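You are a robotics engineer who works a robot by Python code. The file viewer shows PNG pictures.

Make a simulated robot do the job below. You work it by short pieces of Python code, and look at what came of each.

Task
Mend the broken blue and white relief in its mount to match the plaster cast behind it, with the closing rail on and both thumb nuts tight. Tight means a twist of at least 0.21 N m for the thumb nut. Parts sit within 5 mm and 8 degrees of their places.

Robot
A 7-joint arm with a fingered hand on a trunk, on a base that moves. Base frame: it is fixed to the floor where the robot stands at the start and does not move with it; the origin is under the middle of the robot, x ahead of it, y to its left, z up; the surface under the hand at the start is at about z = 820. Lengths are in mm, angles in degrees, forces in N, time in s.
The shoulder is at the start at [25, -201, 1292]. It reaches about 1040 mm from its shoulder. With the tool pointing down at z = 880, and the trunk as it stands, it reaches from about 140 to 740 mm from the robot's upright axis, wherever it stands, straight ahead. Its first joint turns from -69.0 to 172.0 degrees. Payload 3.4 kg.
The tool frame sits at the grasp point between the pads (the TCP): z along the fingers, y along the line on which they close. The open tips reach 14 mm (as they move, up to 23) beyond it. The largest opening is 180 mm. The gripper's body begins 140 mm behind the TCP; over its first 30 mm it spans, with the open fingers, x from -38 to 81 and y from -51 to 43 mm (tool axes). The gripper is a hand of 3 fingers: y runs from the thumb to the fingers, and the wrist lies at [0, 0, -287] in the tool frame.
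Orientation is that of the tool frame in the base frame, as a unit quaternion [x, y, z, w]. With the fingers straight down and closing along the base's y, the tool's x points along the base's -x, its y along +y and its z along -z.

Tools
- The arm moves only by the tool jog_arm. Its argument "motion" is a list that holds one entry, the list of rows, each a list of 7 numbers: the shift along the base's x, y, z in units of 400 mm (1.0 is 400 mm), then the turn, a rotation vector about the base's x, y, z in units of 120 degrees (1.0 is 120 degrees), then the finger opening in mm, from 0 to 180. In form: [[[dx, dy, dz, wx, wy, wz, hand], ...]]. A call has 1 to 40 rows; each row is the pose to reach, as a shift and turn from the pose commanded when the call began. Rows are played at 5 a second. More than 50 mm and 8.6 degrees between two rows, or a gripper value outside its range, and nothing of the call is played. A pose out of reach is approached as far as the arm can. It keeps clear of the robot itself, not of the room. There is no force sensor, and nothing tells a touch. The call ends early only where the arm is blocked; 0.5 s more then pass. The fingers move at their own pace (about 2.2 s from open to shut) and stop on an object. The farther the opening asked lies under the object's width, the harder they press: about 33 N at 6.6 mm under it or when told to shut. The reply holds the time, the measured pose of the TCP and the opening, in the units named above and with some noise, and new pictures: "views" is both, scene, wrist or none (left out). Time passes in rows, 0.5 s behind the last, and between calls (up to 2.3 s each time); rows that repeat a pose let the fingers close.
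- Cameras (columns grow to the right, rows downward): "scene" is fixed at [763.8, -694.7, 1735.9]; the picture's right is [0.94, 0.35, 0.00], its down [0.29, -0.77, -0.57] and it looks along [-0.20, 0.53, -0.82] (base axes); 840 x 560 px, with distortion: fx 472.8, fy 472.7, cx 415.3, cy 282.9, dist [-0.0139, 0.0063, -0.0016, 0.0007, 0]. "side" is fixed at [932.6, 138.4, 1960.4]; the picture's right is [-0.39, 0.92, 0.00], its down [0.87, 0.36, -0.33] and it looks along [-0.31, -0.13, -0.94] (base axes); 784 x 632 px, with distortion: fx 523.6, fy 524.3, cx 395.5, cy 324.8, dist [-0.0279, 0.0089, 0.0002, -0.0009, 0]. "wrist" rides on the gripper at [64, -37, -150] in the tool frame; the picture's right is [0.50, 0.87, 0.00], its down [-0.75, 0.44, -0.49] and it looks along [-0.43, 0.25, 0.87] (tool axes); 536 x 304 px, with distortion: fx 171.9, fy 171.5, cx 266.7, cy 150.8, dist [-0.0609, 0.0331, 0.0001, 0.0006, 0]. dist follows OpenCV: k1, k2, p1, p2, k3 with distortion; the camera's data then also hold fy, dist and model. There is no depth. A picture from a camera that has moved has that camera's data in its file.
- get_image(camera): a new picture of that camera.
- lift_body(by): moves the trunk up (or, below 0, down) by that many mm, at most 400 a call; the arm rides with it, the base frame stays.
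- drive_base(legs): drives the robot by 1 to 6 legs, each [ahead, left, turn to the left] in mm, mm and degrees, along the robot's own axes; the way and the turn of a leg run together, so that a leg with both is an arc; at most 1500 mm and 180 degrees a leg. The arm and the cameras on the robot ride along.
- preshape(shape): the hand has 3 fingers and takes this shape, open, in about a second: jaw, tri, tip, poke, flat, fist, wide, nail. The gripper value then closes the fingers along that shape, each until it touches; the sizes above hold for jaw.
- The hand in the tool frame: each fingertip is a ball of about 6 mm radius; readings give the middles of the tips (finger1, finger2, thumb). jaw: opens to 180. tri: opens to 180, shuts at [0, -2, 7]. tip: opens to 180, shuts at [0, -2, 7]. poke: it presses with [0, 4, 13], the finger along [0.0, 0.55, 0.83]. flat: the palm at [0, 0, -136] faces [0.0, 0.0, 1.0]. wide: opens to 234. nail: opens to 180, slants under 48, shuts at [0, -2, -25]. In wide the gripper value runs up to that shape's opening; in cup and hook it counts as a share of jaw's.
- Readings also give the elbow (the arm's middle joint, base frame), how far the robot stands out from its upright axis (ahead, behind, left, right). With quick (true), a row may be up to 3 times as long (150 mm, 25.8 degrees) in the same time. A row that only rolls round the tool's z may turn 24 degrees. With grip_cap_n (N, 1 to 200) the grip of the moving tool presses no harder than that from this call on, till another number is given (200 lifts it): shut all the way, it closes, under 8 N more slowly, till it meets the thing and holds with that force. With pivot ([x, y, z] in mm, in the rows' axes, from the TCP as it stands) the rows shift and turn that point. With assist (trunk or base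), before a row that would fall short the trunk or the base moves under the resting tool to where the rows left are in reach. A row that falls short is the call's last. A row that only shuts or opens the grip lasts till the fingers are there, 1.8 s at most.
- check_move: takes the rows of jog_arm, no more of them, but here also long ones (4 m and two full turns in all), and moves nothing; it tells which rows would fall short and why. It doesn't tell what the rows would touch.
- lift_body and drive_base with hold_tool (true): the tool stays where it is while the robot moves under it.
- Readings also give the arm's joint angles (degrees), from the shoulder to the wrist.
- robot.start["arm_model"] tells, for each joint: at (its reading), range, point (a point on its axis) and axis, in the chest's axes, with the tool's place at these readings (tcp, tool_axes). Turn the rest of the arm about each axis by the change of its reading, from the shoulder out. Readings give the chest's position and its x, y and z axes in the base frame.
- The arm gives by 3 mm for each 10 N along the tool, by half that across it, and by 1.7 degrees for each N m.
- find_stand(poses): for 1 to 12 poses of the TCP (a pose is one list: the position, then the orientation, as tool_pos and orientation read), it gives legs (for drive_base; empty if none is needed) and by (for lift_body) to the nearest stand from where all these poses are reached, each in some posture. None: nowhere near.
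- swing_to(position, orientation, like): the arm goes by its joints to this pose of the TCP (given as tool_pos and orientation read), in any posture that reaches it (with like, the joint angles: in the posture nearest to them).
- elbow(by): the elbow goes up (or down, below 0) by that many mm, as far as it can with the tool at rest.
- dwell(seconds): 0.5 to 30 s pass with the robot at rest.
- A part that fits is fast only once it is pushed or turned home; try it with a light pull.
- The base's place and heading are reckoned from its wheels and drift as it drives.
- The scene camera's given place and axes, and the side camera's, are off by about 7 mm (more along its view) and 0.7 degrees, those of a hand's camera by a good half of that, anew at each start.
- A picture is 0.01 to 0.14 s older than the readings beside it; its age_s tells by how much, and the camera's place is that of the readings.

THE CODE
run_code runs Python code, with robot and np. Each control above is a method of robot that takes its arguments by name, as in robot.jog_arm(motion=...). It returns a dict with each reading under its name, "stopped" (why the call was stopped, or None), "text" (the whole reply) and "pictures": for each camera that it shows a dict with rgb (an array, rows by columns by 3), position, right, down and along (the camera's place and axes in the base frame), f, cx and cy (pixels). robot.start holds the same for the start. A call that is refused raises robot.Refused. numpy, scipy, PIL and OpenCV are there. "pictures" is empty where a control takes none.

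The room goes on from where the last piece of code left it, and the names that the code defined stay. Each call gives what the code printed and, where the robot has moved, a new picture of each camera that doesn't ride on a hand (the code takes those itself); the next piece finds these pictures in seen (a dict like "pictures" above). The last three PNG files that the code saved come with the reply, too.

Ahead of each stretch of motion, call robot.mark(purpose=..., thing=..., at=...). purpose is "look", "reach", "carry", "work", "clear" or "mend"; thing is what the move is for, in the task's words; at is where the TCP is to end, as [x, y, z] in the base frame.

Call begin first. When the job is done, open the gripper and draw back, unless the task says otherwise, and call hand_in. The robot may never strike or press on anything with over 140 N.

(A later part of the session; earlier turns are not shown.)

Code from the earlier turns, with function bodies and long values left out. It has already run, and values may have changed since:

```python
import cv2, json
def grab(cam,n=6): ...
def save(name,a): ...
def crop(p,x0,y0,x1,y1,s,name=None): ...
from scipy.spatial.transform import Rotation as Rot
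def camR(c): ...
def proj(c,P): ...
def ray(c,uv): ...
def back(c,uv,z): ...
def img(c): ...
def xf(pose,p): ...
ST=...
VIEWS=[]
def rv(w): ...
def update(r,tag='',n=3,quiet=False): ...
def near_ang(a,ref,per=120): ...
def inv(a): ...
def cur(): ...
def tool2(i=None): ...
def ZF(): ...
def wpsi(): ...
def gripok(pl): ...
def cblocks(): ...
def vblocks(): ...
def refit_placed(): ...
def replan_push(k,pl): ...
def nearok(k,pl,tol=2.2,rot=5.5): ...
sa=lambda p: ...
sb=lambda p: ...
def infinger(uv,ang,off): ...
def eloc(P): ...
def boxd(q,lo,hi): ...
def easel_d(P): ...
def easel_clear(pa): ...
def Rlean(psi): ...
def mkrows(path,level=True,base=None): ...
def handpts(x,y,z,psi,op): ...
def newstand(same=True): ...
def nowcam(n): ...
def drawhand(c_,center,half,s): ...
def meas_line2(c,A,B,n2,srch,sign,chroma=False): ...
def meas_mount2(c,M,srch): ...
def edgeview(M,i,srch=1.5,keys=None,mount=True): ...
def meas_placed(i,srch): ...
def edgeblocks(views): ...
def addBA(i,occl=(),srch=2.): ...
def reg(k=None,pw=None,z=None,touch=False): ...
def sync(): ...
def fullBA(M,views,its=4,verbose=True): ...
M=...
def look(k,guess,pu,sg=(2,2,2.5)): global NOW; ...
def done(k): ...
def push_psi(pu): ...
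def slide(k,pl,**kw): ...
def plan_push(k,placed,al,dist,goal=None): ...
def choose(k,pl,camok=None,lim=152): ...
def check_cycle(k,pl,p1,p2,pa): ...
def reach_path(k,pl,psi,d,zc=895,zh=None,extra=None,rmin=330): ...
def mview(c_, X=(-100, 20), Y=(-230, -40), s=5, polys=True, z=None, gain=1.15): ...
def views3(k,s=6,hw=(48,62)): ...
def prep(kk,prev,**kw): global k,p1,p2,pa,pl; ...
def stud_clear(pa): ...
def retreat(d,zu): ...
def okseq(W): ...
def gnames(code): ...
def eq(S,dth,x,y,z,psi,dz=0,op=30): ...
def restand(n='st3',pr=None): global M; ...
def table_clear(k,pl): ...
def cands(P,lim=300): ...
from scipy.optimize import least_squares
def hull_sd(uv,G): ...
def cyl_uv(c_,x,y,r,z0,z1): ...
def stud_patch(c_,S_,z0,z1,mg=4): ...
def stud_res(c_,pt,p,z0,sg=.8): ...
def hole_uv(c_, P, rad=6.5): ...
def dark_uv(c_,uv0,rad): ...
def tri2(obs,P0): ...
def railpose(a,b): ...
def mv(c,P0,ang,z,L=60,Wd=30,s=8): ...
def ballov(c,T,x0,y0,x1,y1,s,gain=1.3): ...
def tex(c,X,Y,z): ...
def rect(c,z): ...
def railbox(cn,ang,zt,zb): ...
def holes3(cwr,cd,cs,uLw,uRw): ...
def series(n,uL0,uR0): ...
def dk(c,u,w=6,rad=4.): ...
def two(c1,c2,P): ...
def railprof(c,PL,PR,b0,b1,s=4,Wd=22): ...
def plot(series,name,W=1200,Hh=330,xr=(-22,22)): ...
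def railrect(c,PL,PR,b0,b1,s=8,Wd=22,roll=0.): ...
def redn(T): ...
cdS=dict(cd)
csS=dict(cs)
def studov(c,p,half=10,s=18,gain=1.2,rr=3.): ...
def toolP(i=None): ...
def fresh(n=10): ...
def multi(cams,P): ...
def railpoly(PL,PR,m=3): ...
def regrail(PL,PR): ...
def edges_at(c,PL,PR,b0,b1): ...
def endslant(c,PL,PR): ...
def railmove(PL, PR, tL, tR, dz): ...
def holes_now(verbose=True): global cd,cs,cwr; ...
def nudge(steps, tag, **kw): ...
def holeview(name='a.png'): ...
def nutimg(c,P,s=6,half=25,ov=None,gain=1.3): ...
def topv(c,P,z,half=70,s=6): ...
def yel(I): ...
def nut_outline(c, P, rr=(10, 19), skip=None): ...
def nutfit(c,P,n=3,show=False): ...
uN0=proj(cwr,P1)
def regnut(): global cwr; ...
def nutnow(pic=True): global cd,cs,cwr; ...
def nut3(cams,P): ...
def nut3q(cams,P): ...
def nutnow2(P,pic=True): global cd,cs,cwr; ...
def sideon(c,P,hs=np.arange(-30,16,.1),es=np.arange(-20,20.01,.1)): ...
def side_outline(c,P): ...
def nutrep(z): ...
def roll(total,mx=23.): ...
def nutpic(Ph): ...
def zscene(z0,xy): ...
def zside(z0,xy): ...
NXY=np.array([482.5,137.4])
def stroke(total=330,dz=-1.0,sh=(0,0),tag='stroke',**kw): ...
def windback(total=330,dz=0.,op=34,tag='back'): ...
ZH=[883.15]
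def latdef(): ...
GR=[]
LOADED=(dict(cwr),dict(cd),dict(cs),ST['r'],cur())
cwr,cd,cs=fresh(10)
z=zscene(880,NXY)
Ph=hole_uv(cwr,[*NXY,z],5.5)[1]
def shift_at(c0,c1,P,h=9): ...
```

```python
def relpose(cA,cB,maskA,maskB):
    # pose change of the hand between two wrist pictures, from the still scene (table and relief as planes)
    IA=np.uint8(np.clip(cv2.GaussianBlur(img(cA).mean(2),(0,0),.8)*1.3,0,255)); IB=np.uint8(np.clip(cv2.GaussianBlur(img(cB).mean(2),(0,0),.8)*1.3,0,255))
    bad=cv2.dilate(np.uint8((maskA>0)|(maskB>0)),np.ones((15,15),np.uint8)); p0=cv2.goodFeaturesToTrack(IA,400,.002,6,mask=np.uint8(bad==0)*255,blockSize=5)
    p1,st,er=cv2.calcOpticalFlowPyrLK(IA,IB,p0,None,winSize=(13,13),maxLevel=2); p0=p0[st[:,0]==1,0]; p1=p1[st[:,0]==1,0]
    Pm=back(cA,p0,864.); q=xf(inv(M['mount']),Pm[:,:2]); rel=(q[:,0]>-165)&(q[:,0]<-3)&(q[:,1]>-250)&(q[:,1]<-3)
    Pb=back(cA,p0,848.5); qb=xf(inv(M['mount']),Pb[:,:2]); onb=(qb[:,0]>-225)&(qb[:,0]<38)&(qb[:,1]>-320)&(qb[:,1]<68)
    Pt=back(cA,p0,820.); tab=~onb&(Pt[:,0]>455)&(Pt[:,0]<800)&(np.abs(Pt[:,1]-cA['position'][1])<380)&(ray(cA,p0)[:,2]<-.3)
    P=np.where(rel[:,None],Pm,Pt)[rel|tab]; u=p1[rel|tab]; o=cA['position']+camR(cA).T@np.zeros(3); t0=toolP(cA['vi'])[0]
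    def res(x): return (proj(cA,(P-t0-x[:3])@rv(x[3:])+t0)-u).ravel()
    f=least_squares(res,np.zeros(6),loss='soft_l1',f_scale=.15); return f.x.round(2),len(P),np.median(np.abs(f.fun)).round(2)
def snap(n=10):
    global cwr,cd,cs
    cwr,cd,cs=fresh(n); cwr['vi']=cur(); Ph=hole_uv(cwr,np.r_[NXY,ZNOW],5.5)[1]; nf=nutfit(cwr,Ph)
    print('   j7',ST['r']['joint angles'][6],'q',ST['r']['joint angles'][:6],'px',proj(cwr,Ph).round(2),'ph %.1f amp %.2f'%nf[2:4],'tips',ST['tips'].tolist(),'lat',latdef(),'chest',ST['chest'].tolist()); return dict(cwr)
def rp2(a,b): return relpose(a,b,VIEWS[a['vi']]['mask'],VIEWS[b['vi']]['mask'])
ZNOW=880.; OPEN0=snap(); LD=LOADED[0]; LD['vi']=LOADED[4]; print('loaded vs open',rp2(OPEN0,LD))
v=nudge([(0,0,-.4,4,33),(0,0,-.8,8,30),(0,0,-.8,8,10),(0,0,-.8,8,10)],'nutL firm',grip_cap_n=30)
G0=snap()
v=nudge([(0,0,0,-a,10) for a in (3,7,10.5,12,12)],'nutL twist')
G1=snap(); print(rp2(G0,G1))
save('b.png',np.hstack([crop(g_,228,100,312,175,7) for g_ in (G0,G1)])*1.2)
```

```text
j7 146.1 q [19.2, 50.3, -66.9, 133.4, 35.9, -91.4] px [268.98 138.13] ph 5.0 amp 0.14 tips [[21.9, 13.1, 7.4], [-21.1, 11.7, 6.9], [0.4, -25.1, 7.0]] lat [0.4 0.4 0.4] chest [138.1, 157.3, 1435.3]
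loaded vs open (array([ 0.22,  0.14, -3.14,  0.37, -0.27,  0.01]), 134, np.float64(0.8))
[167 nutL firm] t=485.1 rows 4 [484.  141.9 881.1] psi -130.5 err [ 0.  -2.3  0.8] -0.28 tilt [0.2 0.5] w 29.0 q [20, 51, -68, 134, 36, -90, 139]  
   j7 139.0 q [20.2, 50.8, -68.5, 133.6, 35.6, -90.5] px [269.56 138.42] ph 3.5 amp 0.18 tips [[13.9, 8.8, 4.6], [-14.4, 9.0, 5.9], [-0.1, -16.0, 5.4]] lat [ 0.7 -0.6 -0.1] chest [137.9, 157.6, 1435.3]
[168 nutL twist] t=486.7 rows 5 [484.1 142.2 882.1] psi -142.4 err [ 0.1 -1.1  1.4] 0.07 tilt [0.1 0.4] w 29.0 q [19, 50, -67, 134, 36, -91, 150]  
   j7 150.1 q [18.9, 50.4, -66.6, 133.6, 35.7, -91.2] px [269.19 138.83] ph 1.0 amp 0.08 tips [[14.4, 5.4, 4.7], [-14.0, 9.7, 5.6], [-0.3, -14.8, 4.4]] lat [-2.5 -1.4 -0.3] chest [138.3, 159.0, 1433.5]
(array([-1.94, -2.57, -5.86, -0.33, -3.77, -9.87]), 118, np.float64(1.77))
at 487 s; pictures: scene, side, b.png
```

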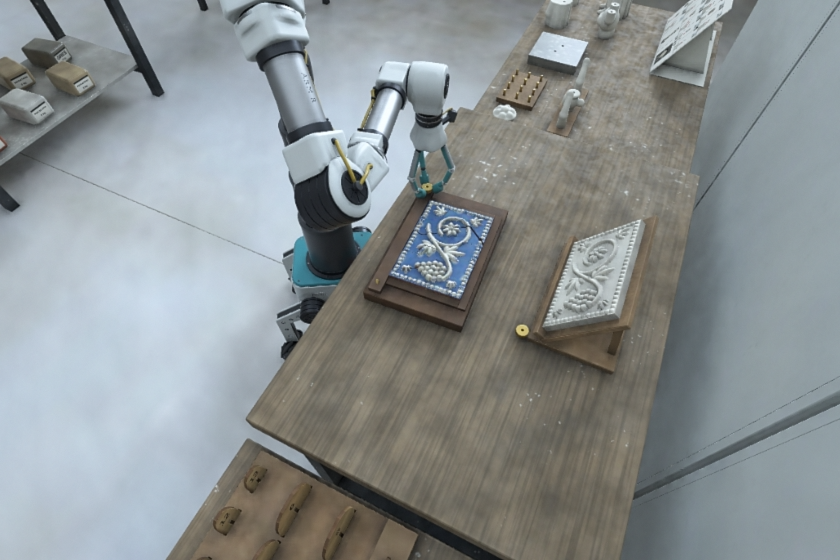

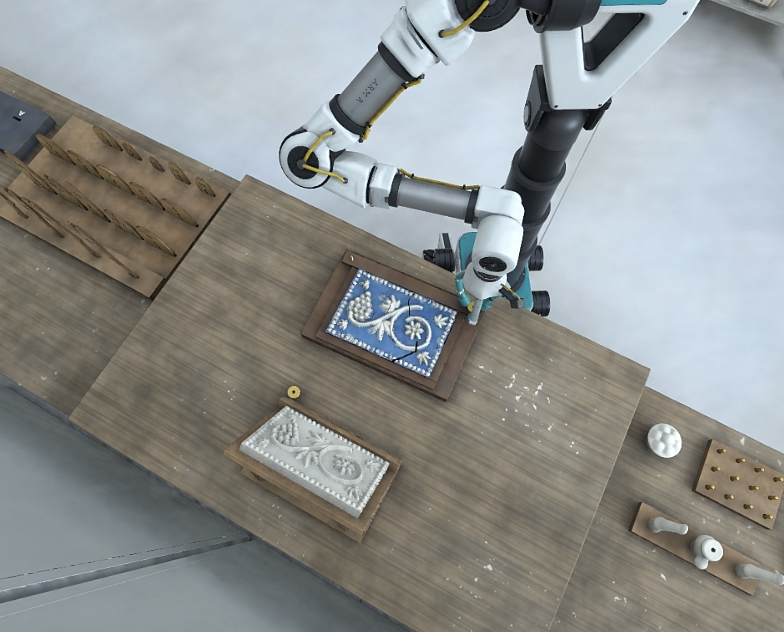

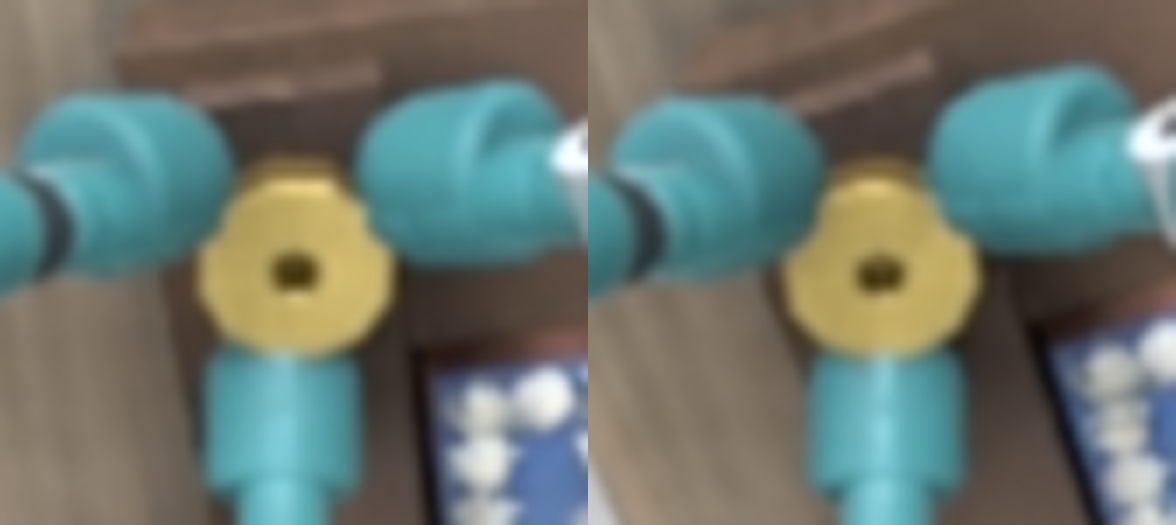

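```python
def patch_shift(A,B,box):
    x0,y0,x1,y1=box; f=lambda I:np.float32((I[...,1]-I[...,0])*2+I.mean(2)*.5); Tm=f(img(A))[y0:y1,x0:x1]; Wm=np.float32([[1,0,x0],[0,1,y0]])
    cc,Wm=cv2.findTransformECC(Tm,f(img(B)),Wm,cv2.MOTION_TRANSLATION,(3,80,1e-6),None,1); return (Wm[:,2]-[x0,y0]).round(2),round(cc,3)
for nm,box in (('thumb',(222,116,252,142)),('f1',(288,114,312,138)),('f2',(254,158,282,182))): print(nm,patch_shift(G0,G1,box))
def relpose2(cA,cB,mA,mB):
    # correction to cB's pose (mm, deg) that makes still patches agree with cA
    P=[];U=[]
    def rec(c,Q,m):
        g=np.arange(-14,14.1,1.); X,Y=np.meshgrid(g,g,indexing='ij'); W_=np.stack([Q[0]+X,Q[1]+Y,np.full(X.shape,Q[2])],-1)
        if ((W_-c['position'])@c['along']).min()<40: return None
        uv=proj(c,W_)
        if uv.min()<2 or uv[...,0].max()>533 or uv[...,1].max()>301: return None
        if cv2.remap(np.float32(m>0),np.float32(uv[...,0]),np.float32(uv[...,1]),cv2.INTER_LINEAR).max()>0: return None
        return cv2.remap(np.float32(img(c).mean(2)),np.float32(uv[...,0]),np.float32(uv[...,1]),cv2.INTER_CUBIC)
    cands=[np.r_[xf(M['mount'],np.array([[a,b]],float))[0],864] for a in np.arange(-155,-10,16) for b in np.arange(-240,-10,16)]
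    cands+=[np.array([a,b,820.]) for a in np.arange(490,790,18) for b in list(np.arange(200,340,18))+list(np.arange(-380,-235,18))]
    Wt=[]
    for Q in cands:
        if np.linalg.norm(Q-cA['position'])>340: continue
        a=rec(cA,Q,mA); b=rec(cB,Q,mB)
        if a is None or b is None: continue
        gx,gy=np.gradient(a[4:-4,4:-4]); Hh=np.array([[(gx*gx).sum(),(gx*gy).sum()],[(gx*gy).sum(),(gy*gy).sum()]])
        try: cc,Wm=cv2.findTransformECC(np.ascontiguousarray(a[4:-4,4:-4]),b,np.float32([[1,0,4],[0,1,4]]),cv2.MOTION_TRANSLATION,(3,50,1e-5),None,1)
        except cv2.error: continue
        if cc<.93: continue
        w_,V_=np.linalg.eigh(Hh); Wt.append(np.sqrt(np.minimum(w_/400,1))[:,None]*V_.T); P.append(Q); U.append(proj(cB,Q+[Wm[1,2]-4,Wm[0,2]-4,0]))
    P=np.array(P);U=np.array(U);Wt=np.array(Wt); t0=toolP(cB['vi'])[0]
    def res(x):
        c=dict(cB); R_=rv(x[3:]); c['position']=t0+x[:3]+R_@(cB['position']-t0)
        for k in('right','down','along'): c[k]=R_@cB[k]
        d=ray(c,U); Q=c['position']+d*((P[:,2]-c['position'][2])/d[:,2])[:,None]; return np.einsum('nij,nj->ni',Wt,(Q-P)[:,:2]).ravel()
    f=least_squares(res,np.zeros(6),loss='soft_l1',f_scale=.1)
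    pA,RA=toolP(cA['vi']); pB,RB=toolP(cB['vi']); RB2=rv(f.x[3:])@RB
    return 'd',(pB+f.x[:3]-pA).round(2),'rot',Rot.from_matrix(RB2@RA.T).as_rotvec(degrees=True).round(2),len(P),np.median(np.abs(f.fun)).round(3),f.x
def rp2(a,b): return relpose2(a,b,VIEWS[a['vi']]['mask'],VIEWS[b['vi']]['mask'])
print('open->loaded',rp2(OPEN0,LD)); print('open->G0',rp2(OPEN0,G0)); print('G0->G1',rp2(G0,G1))
ims=[]
for c in (OPEN0,G0,G1):
    Ph=hole_uv(c,np.r_[NXY,880],5.5)[1]; X,Y=np.meshgrid(Ph[0]+np.arange(-19,19,.1),Ph[1]+np.arange(-19,19,.1),indexing='ij'); uv=proj(c,np.stack([X,Y,np.full(X.shape,880.)],-1)); T=cv2.remap(img(c),np.float32(uv[...,0]),np.float32(uv[...,1]),cv2.INTER_LANCZOS4); ims.append(T+1.2*(T-cv2.GaussianBlur(T,(0,0),12)))
save('a.png',np.hstack(ims)*1.1)
```

```text
thumb (array([0.35, 0.4 ]), 0.993)
f1 (array([-1.83, -1.8 ]), 0.991)
f2 (array([ 2.15, -0.16]), 0.998)
open->loaded ('d', array([ 0.21,  3.15, -0.26]), 'rot', array([ 0.48,  0.32, -0.22]), 30, np.float64(0.135), array([0.06760327, 2.23828052, 0.08846057, 0.17966488, 0.23310832, 0.09405289]))
open->G0 ('d', array([-0.8 ,  0.46, -0.61]), 'rot', array([ 0.11, -0.5 ,  7.84]), 46, np.float64(0.152), array([-0.81727586,  1.36417921, -0.11204556, -0.03409107, -0.17006506,  0.11875195]))
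G0->G1 ('d', array([ 1.4 , -0.06,  0.43]), 'rot', array([  0.12,   1.1 , -12.13]), 32, np.float64(0.196), array([ 1.34303678,  0.38090974, -0.11708773,  0.23308283,  0.81879634, -0.20542227]))
at 487 s; pictures: a.png
```

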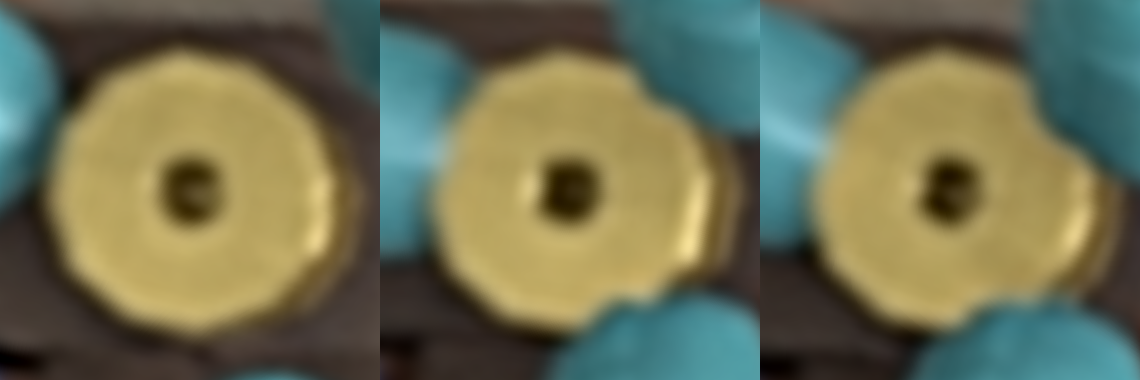

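```python
r=robot.dwell(seconds=1.5); update(r,'hold',quiet=True); G2=snap()
for nm,box in (('thumb',(222,116,252,142)),('f1',(288,114,312,138)),('f2',(254,158,282,182))): print(nm,patch_shift(G0,G2,box))
print(rp2(G1,G2)); print(r['text'])
save('b.png',np.hstack([crop(g_,228,100,312,175,5) for g_ in (G0,G1,G2)])*1.2)
ims=[nutimg(c,np.r_[NXY,874],s=8,half=38,gain=1.3) for c in (cs,cd)]; save('a.png',np.hstack(ims))
```

```text
j7 149.9 q [18.9, 50.4, -66.6, 133.6, 35.7, -91.2] px [268.96 139.24] ph 4.5 amp 0.08 tips [[14.8, 6.0, 5.8], [-14.5, 9.0, 6.4], [-0.3, -14.8, 4.4]] lat [-2.2 -0.5 -0.3] chest [138.4, 159.2, 1433.5]
thumb (array([0.41, 0.41]), 0.992)
f1 (array([-1.6 , -0.84]), 0.99)
f2 (array([1.27, 0.25]), 0.998)
('d', array([ 0.24,  0.11, -0.2 ]), 'rot', array([-0.  , -0.13,  0.22]), 42, np.float64(0.095), array([-0.18566962,  0.55437851, -1.12611809, -0.01203261, -0.11552103,  0.0404626 ]))
time_s: 488.2
tool_pos: [485.0, 141.4, 879.6]
orientation: [0.946, 0.324, 0.002, -0.002]
width: 28.9
shape: jaw
fingertips: [[14.8, 6.0, 5.8], [-14.5, 9.0, 6.4], [-0.3, -14.8, 4.4]]
joint angles: [18.9, 50.4, -66.6, 133.6, 35.7, -91.2, 149.9]
elbow: [443.4, -219.7, 1187.5]
trunk travel left (down, up): [-542.0, 0.0]
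robot x, y, heading: [134.5, 166.0, 24.7]
stands out: [384.0, 284.0, 262.0, 561.0]
chest position: [138.4, 159.2, 1433.5]
chest axes: [[0.9074, 0.4203, -0.0008], [-0.4203, 0.9074, 0.0035], [0.0022, -0.0028, 1.0]]
at 488 s; pictures: scene, side, b.png, a.png
```

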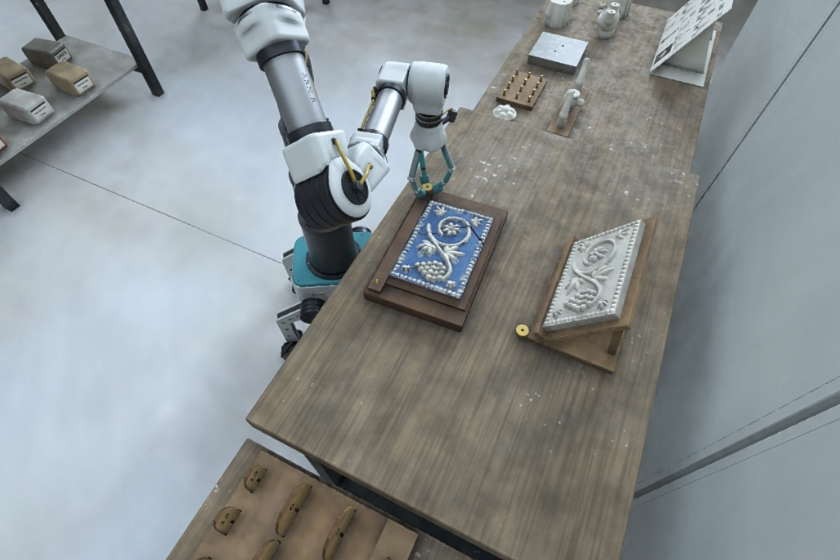

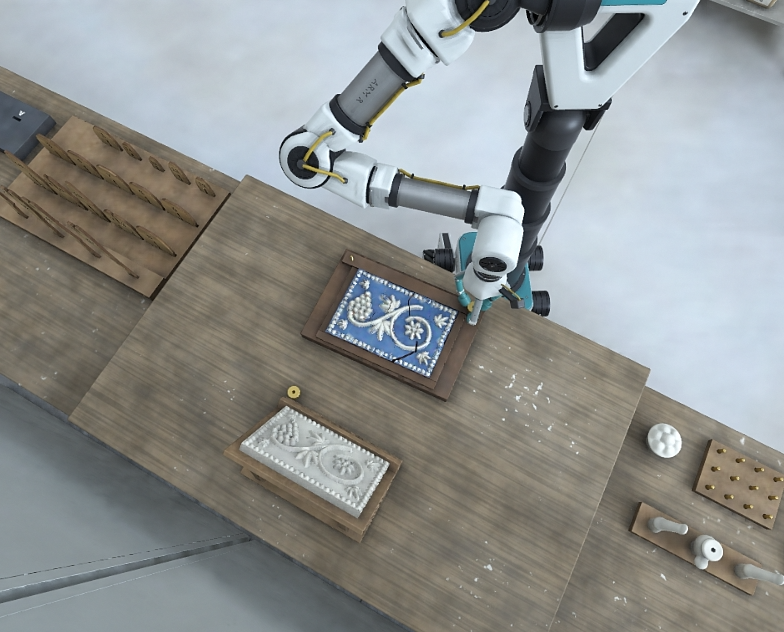

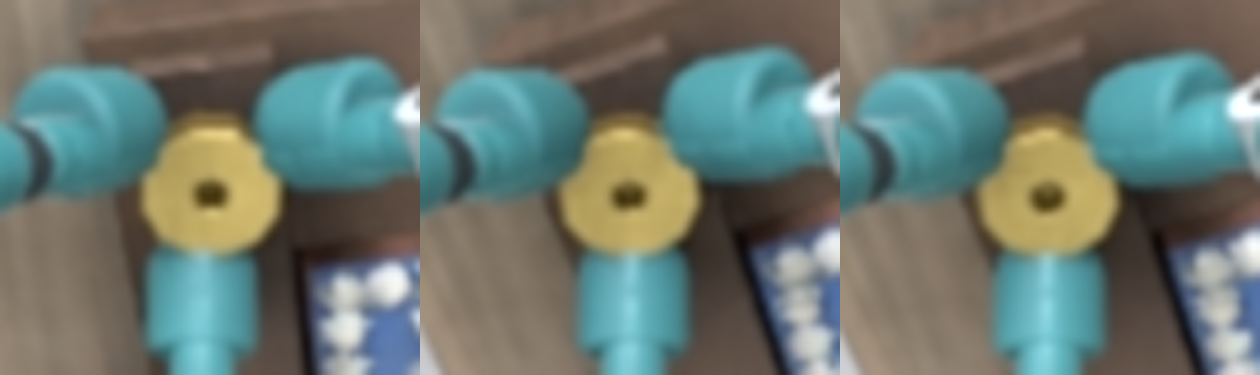

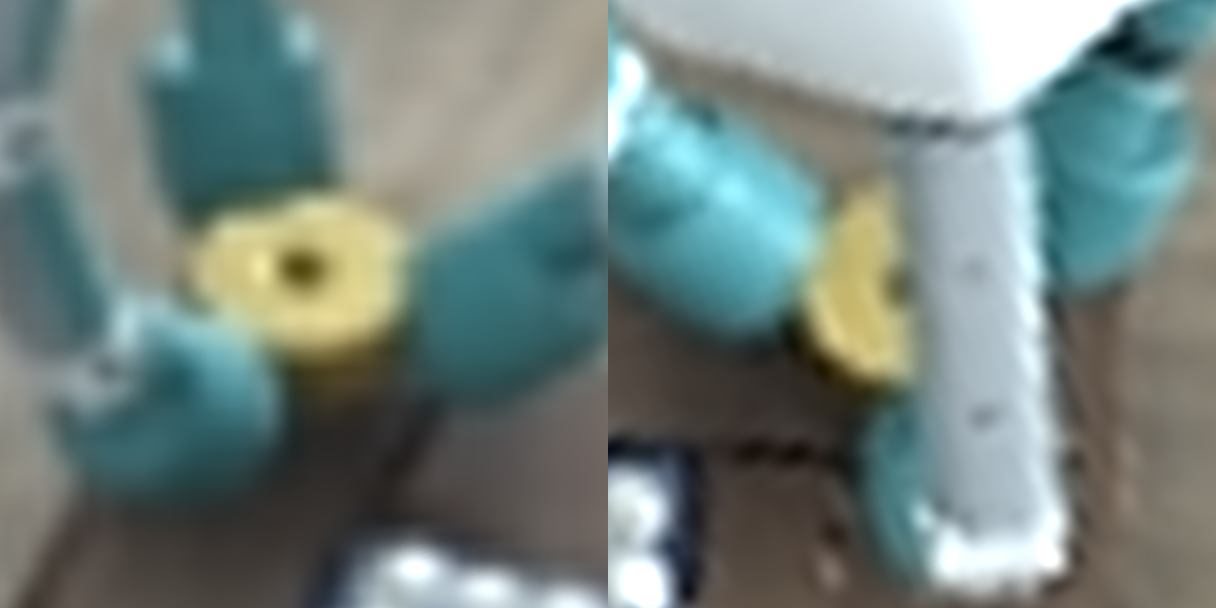

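```python
ps=wpsi(); tot=-40-near_ang(ps,-140,360); print(ps,tot)
A_=roll(tot)
v=nudge([(0,0,0,0,33)]+[(-.5*a/tot,0,-2.2*np.clip((a/tot-.5)*2,0,1),a,33) for a in A_],'nutL reset')
O1=snap(); Ph=hole_uv(cwr,np.r_[NXY,880],5.5)[1]; print(Ph,nutfit(cwr,Ph),tool2(),ST['r']['tool_pos'])
print(nut3q([cd,cs],[*NXY,880])); nutpic(Ph)
```

```text
-142.08778659880974 102.08778659880974
[170 nutL reset] t=490.7 rows 8 [482.7 141.7 877.8] psi -40.2 err [-1.3 -0.7 -2.2] -0.08 tilt [-0.4  0.1] w 33.6 q [36, 54, -86, 134, 40, -83, 56]  
   j7 56.3 q [35.8, 54.5, -85.9, 133.6, 39.7, -83.0] px [269.66 139.83] ph 2.5 amp 0.16 tips [[16.6, 6.8, 5.8], [-17.0, 10.4, 6.1], [0.0, -18.1, 4.8]] lat [-2.4 -0.5  0. ] chest [138.6, 157.5, 1434.8]
[482.24893925 138.17854997 880.        ] (array([482.03466779, 138.04710691, 880.        ]), np.float64(13.816560423474806), np.float64(2.514923220587938), np.float64(0.15910298868959585), np.float64(0.14073946836779544), np.int64(57)) (array([481.4809738 , 138.09386299, -40.07838178]), np.float64(878.8545469081992)) [482.6, 139.6, 878.2]
(array([483.39482375, 134.87735517, 882.71226986]), array([-0.02,  0.05, -0.05, -0.03]))
at 491 s; pictures: scene, side, a.png
```

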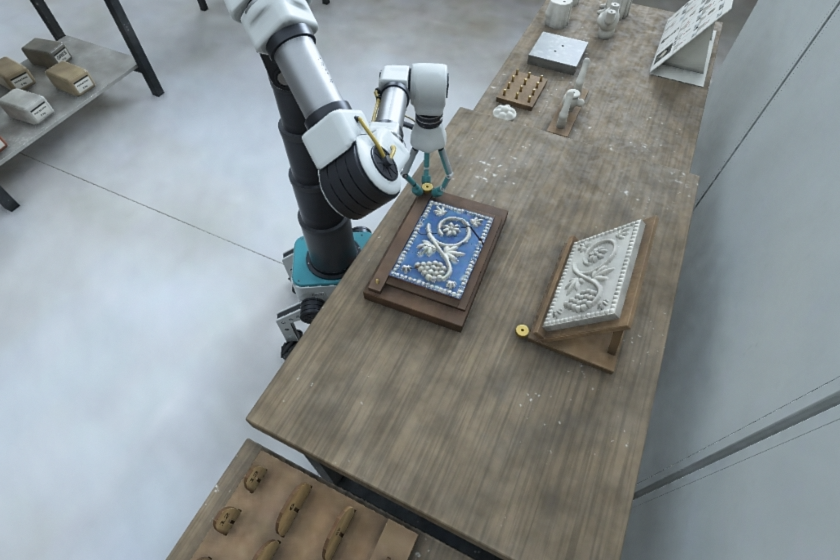

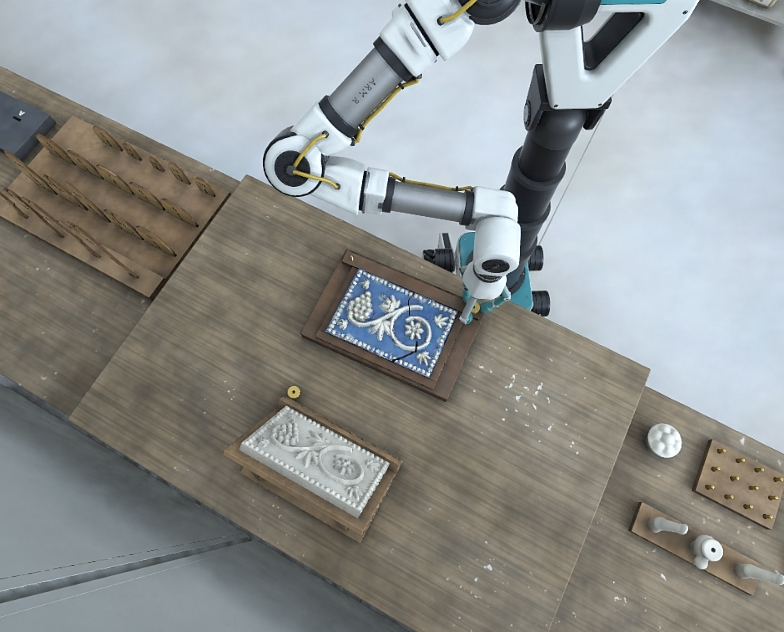

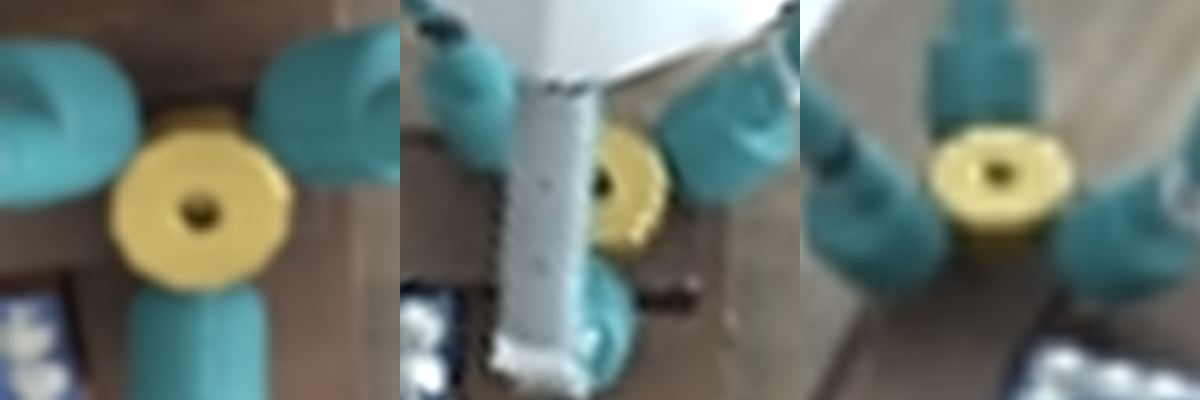

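```python
v=nudge([(.4,0,0,0,40),(.4,0,0,0,40)],'nutL open2')
O2=snap(); Ph=hole_uv(cwr,np.r_[NXY,880],5.5)[1]; print(Ph,nutfit(cwr,Ph),tool2(),zscene(880,NXY))
v=nudge([(0,0,0,0,0),(0,0,0,0,0)],'nutL firm2',grip_cap_n=33)
G0=snap(); print(rp2(O2,G0))
save('b.png',np.hstack([crop(g_,228,100,312,175,7) for g_ in (O2,G0)])*1.2)
ims=[nutimg(c,np.r_[NXY,874],s=8,half=38,gain=1.3) for c in (cs,cd)]; save('a.png',np.hstack(ims))
```

```text
[171 nutL open2] t=491.4 rows 2 [483.5 142.  878.3] psi -40.3 err [-0.3 -0.1 -0.6] -0.12 tilt [-0.5  0.1] w 38.0 q [36, 54, -86, 133, 40, -83, 56]  
   j7 56.3 q [35.8, 54.4, -85.8, 133.4, 39.8, -83.0] px [268.99 138.56] ph 3.2 amp 0.15 tips [[18.1, 7.4, 4.9], [-18.8, 12.1, 5.9], [0.6, -20.5, 5.1]] lat [-2.6 -1.1  0.6] chest [138.9, 157.4, 1434.8]
[480.98311103 137.73121552 880.        ] (array([480.95481741, 137.60183681, 880.        ]), np.float64(13.820544993386173), np.float64(3.170507176689948), np.float64(0.14749216512941532), np.float64(0.15592540532451457), np.int64(66)) (array([481.77815114, 138.06518995, -40.20044165]), np.float64(878.6375957498342)) 879.9763309526103
[172 nutL firm2] t=493.0 rows 2 [484.4 142.2 877.8] psi -40.2 err [ 0.8  0.2 -0.8] 0.16 tilt [-0.2  0.3] w 28.2 q [36, 54, -86, 133, 40, -83, 56]  
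   j7 56.1 q [35.7, 54.5, -85.8, 133.4, 39.5, -82.7] px [268.96 138.11] ph 3.3 amp 0.13 tips [[15.0, 6.8, 6.7], [-13.4, 7.2, 6.5], [0.0, -17.6, 3.0]] lat [-1.6  0.5  0. ] chest [138.6, 158.6, 1435.7]
('d', array([ 1.04, -0.17, -1.  ]), 'rot', array([ 0.12, -0.11,  0.15]), 58, np.float64(0.154), array([ 0.73857045, -0.23546137, -0.6928697 , -0.12089387,  0.13065753, -0.00247773]))
at 493 s; pictures: scene, side, b.png, a.png
```

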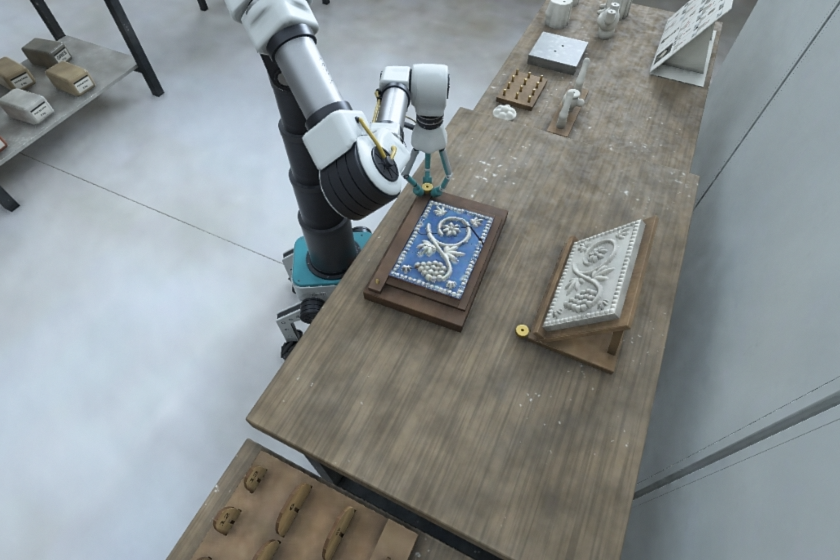

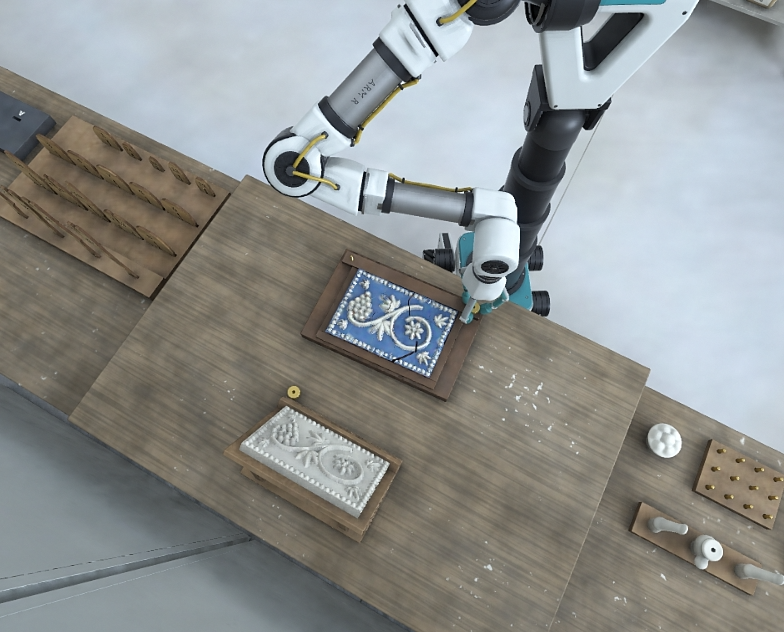

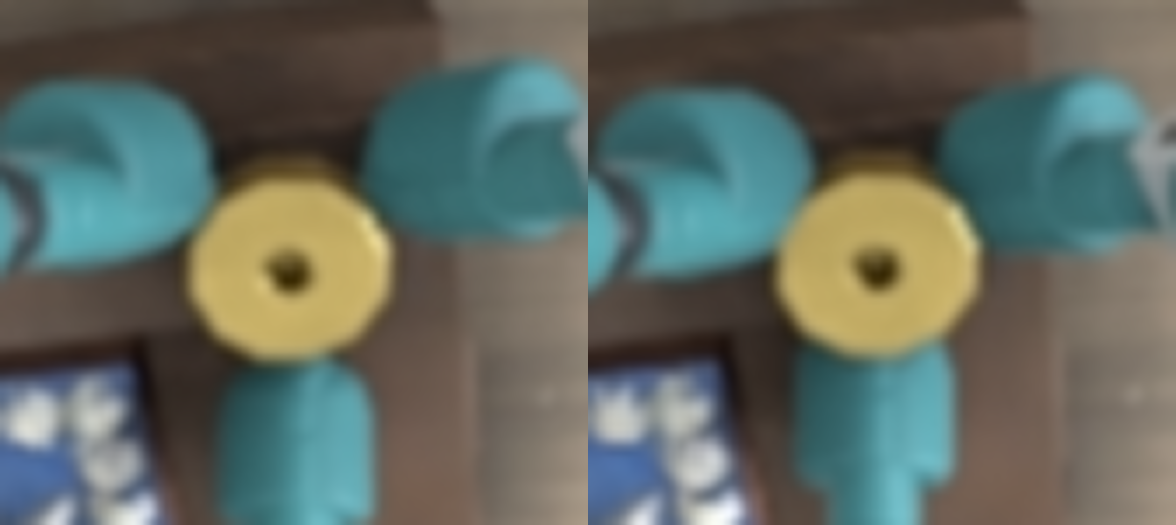

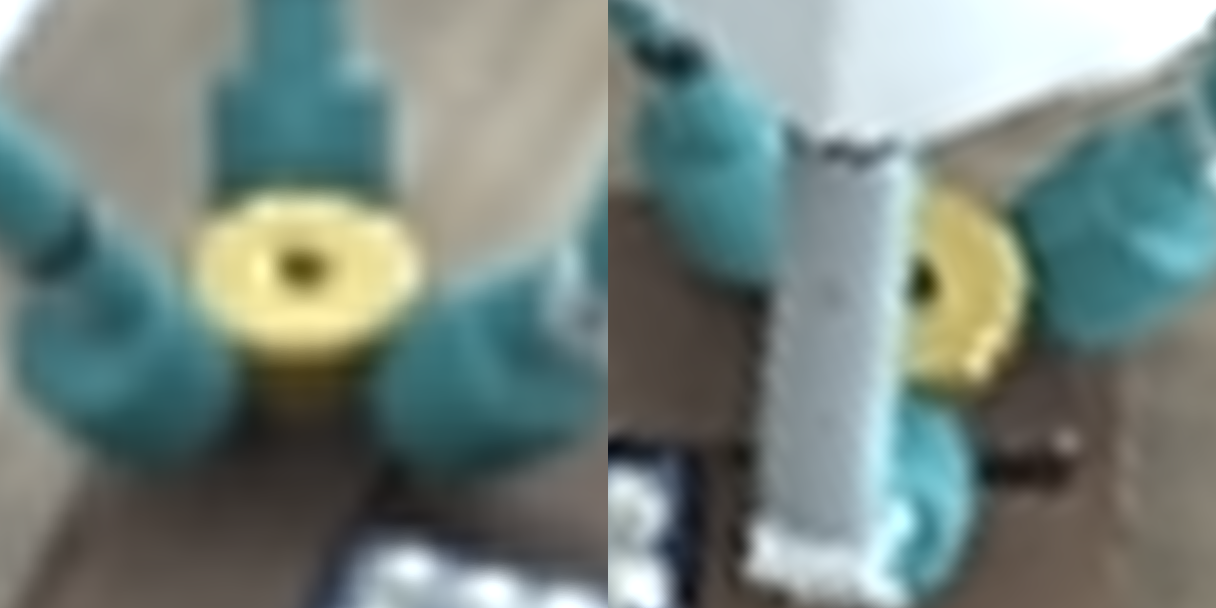

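```python
robot.mark(purpose='work',thing='thumb nut (left)',at=[float(x) for x in ST['pos']])
e_=np.array([np.cos(np.radians(137)),np.sin(np.radians(137))])
v=nudge([(*(3*e_),0,-3.5,0),(*(6.5*e_),0,-8,0)],'nutL tighten',check=False)
G1=snap(); print(rp2(G0,G1))
for nm,box in (('thumb',(222,116,252,142)),('f1',(288,114,312,138)),('f2',(254,158,282,182))): print(nm,patch_shift(G0,G1,box))
def nutrect(cs_,name='a.png',z=880.):
    ims=[]
    for c in cs_:
        Ph=hole_uv(c,back(c,dk(c,uN0,7,5),z),5.5)[1]; X,Y=np.meshgrid(Ph[0]+np.arange(-19,19,.1),Ph[1]+np.arange(-19,19,.1),indexing='ij'); uv=proj(c,np.stack([X,Y,np.full(X.shape,z)],-1)); T=cv2.remap(img(c),np.float32(uv[...,0]),np.float32(uv[...,1]),cv2.INTER_LANCZOS4); ims.append(T+1.2*(T-cv2.GaussianBlur(T,(0,0),12)))
    save(name,np.hstack(ims)*1.1)
nutrect([O2,G0,G1]); save('b.png',np.hstack([crop(g_,228,100,312,175,7) for g_ in (G0,G1)])*1.2)
for XY in [(-25,-25),(-25,-130),(-145,-225)]:
    P=np.r_[xf(M['mount'],np.array([XY],float))[0],864]; print(XY,shift_at(cdS,cd,P))
```

```text
[173 nutL tighten] t=494.1 rows 2 [482.7 144.3 878.7] psi -48.5 err [ 3.5 -2.3  0.4] -0.28 tilt [-0.2  0.2] w 28.6 q [34, 54, -84, 133, 39, -84, 64]  
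   j7 64.2 q [34.2, 53.5, -84.4, 133.4, 38.9, -84.2] px [267.1  141.11] ph 2.7 amp 0.18 tips [[11.4, 5.9, 6.8], [-14.9, 9.2, 7.2], [0.3, -17.6, 4.1]] lat [-0.6 -0.5  0.3] chest [140.8, 157.0, 1435.8]
('d', array([-2.24,  2.93, -0.46]), 'rot', array([-0.23, -0.11, -8.18]), 36, np.float64(0.222), array([ 1.1357252 , -0.61044893, -0.61231485, -0.05636906, -0.08022096,  0.09459991]))
thumb (array([0.54, 0.17]), 0.992)
f1 (array([-3.16,  1.02]), 0.989)
f2 (array([0.92, 1.38]), 0.98)
(-25, -25) (array([0.08, 0.03]), 0.994)
(-25, -130) (array([ 0.12, -0.11]), 0.985)
(-145, -225) (array([ 0.26, -0.03]), 0.986)
at 494 s; pictures: scene, side, a.png, b.png
```

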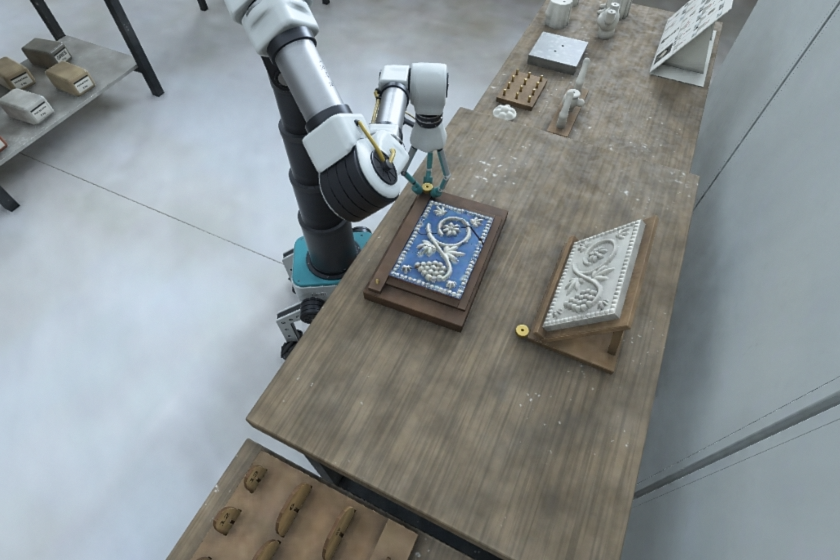

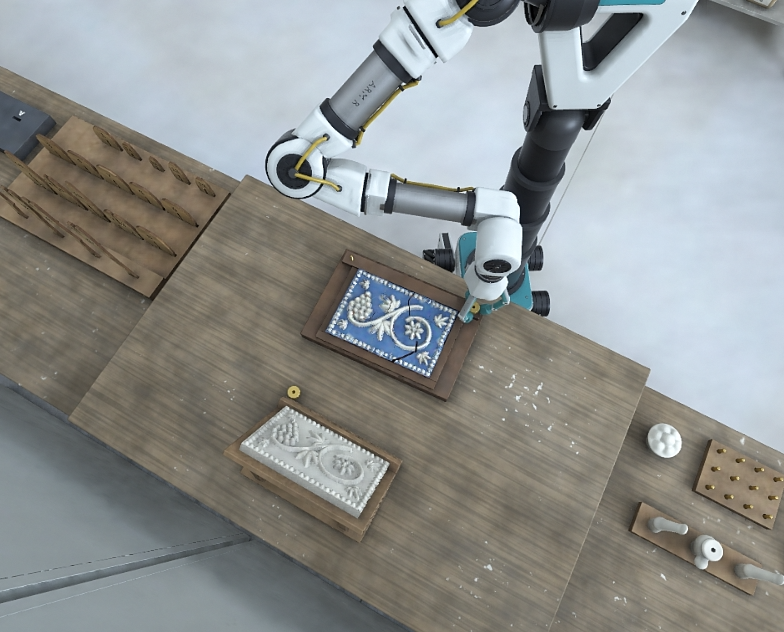

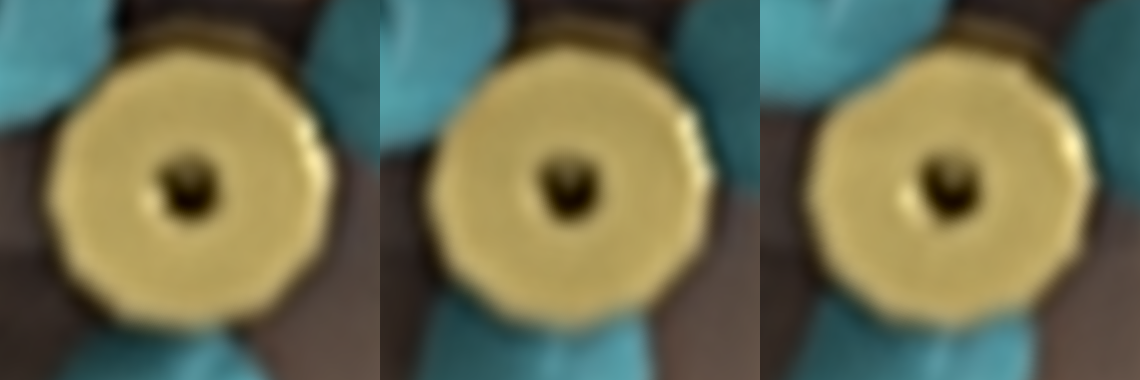

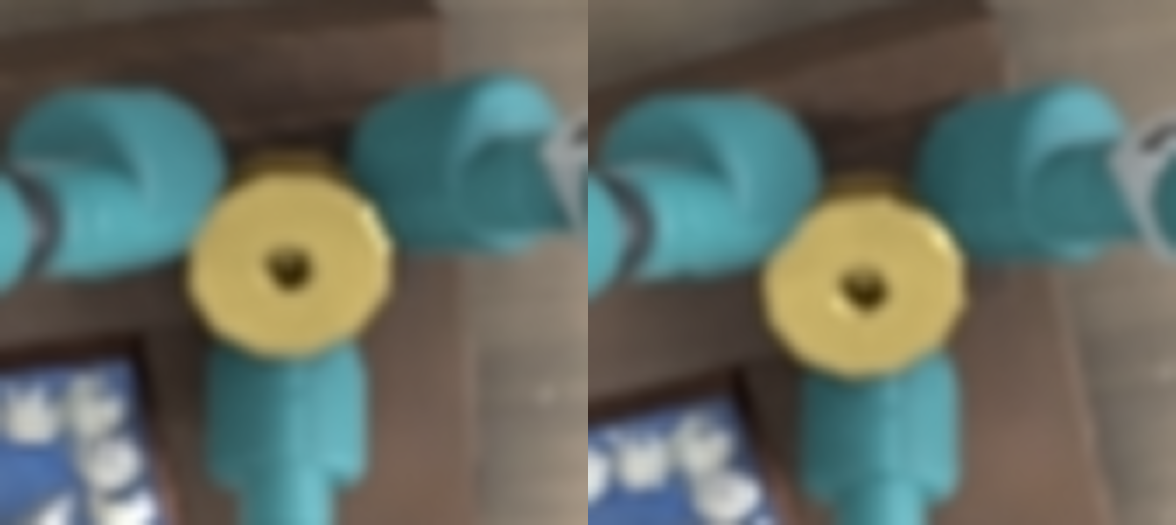

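```python
robot.mark(purpose='clear',thing='thumb nut (left)',at=[float(x) for x in ST['pos']+[0,0,25]])
v=nudge([(0,0,0,0,50),(0,0,0,0,50),(0,0,0,0,50)],'nutL release',check=False)
G2=snap(); print(rp2(G1,G2)); print(rp2(G0,G2))
nutrect([G0,G1,G2]); print(zscene(880,NXY))
```

```text
[174 nutL release] t=495.7 rows 3 [479.6 146.8 878.5] psi -48.4 err [-1.   1.2 -0. ] 0.06 tilt [-0.6  0.2] w 49.9 q [34, 54, -84, 134, 39, -84, 64]  
   j7 64.2 q [34.3, 53.5, -84.2, 133.5, 39.4, -84.2] px [265.95 143.92] ph 2.5 amp 0.13 tips [[27.4, 14.8, 6.8], [-26.9, 16.2, 7.1], [0.2, -31.0, 7.4]] lat [-0.9 -0.6  0.2] chest [138.8, 157.3, 1436.6]
('d', array([-2.85,  2.09,  1.08]), 'rot', array([ 0.03,  0.44, -0.07]), 44, np.float64(0.13), array([-2.47165592,  1.6479959 ,  1.08907088, -0.03404878,  0.01425208, -0.13026283]))
('d', array([-5.11,  5.07,  0.36]), 'rot', array([-0.26,  0.25, -8.29]), 44, np.float64(0.126), array([-1.34522197,  1.09214498,  0.21204782, -0.13023534, -0.1481818 , -0.07407748]))
879.9611139376532
at 496 s; pictures: scene, side, a.png
```

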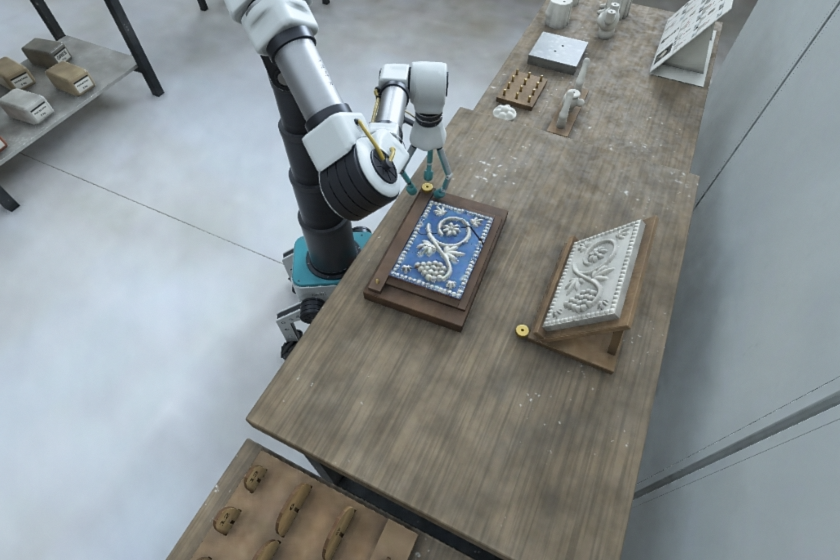

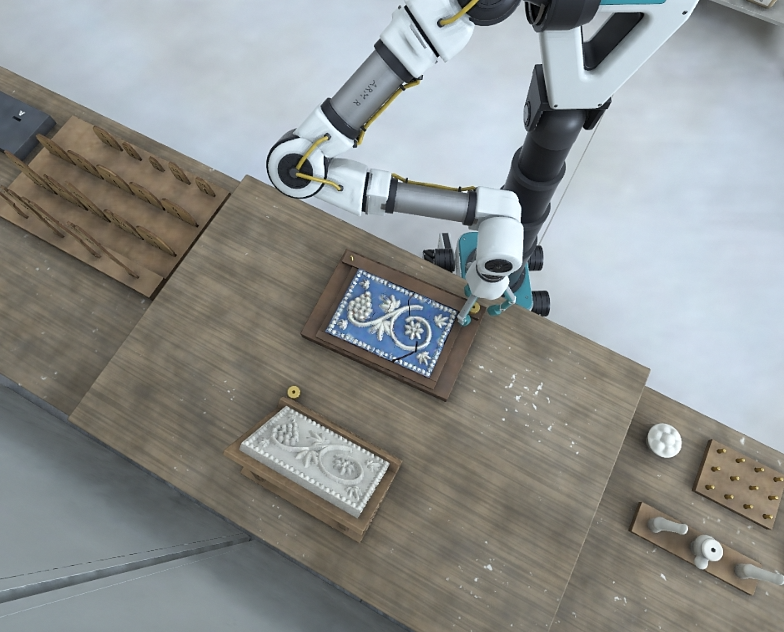

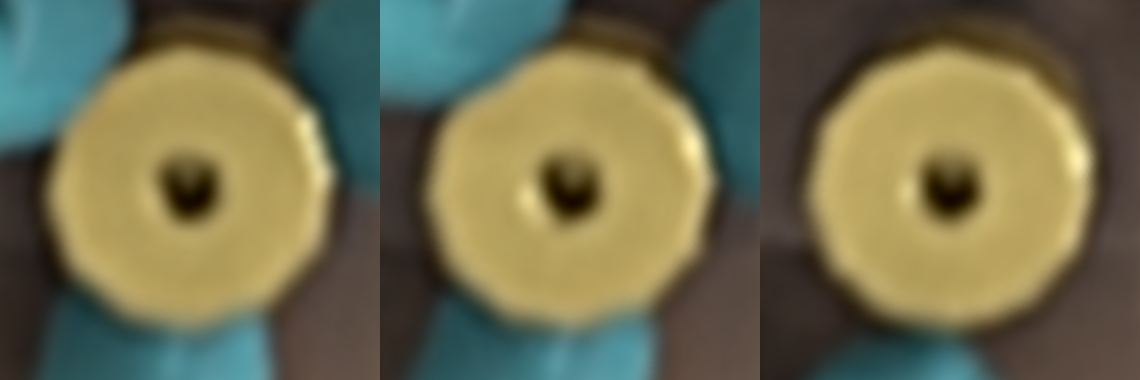

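```python
robot.mark(purpose='work',thing='thumb nut (left)',at=[float(x) for x in ST['pos']+np.r_[-6.5*e_,0]])
b_=-6.8*e_
v=nudge([(*(b_*.6),0,4,46),(*b_,0,6.3,36),(*b_,0,6.3,0),(*b_,0,6.3,0)],'nutL firm3',grip_cap_n=33)
G0=snap()
e2_=np.array([np.cos(np.radians(125)),np.sin(np.radians(125))])
v=nudge([(*(1.6*e2_),0,-16,0),(*(3.5*e2_),0,-39.5,0),(*(3.5*e2_),0,-46,52),(*(3.5*e2_),0,-46,52)],'nutL snap')
G3=snap(); nutrect([G2,G0,G3]); print(zscene(880,NXY))
for XY in [(-25,-25),(-25,-130),(-145,-225)]:
    P=np.r_[xf(M['mount'],np.array([XY],float))[0],864]; print(XY,shift_at(cdS,cd,P))
```

```text
[175 nutL firm3] t=497.3 rows 4 [484.4 141.3 877.6] psi -41.9 err [-0.8 -0.2 -0.9] 0.24 tilt [-0.3  0.3] w 28.8 q [35, 55, -85, 133, 40, -83, 57]  
   j7 57.4 q [35.1, 54.6, -85.1, 133.4, 39.5, -82.9] px [270.14 137.97] ph 2.8 amp 0.17 tips [[15.4, 7.5, 5.6], [-13.7, 6.7, 5.0], [0.5, -17.1, 5.6]] lat [-1.2  1.   0.5] chest [139.5, 156.9, 1436.3]
[176 nutL snap] t=498.7 rows 4 [480.8 144.9 879.3] psi -87.9 err [-2.   0.7  1.1] -0.02 tilt [-0.4  0.5] w 49.3 q [28, 53, -77, 134, 38, -87, 100]  
   j7 100.3 q [27.8, 52.7, -76.8, 133.5, 38.2, -86.8] px [268.8  142.42] ph 3.1 amp 0.14 tips [[25.3, 14.4, 7.4], [-27.2, 15.6, 7.3], [0.1, -28.9, 6.9]] lat [-0.2  0.1  0.1] chest [139.2, 158.5, 1434.7]
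879.9293019935758
(-25, -25) (array([0.04, 0.02]), 0.988)
(-25, -130) (array([ 0.15, -0.04]), 0.987)
(-145, -225) (array([ 0.19, -0.04]), 0.984)
at 499 s; pictures: scene, side, a.png
```

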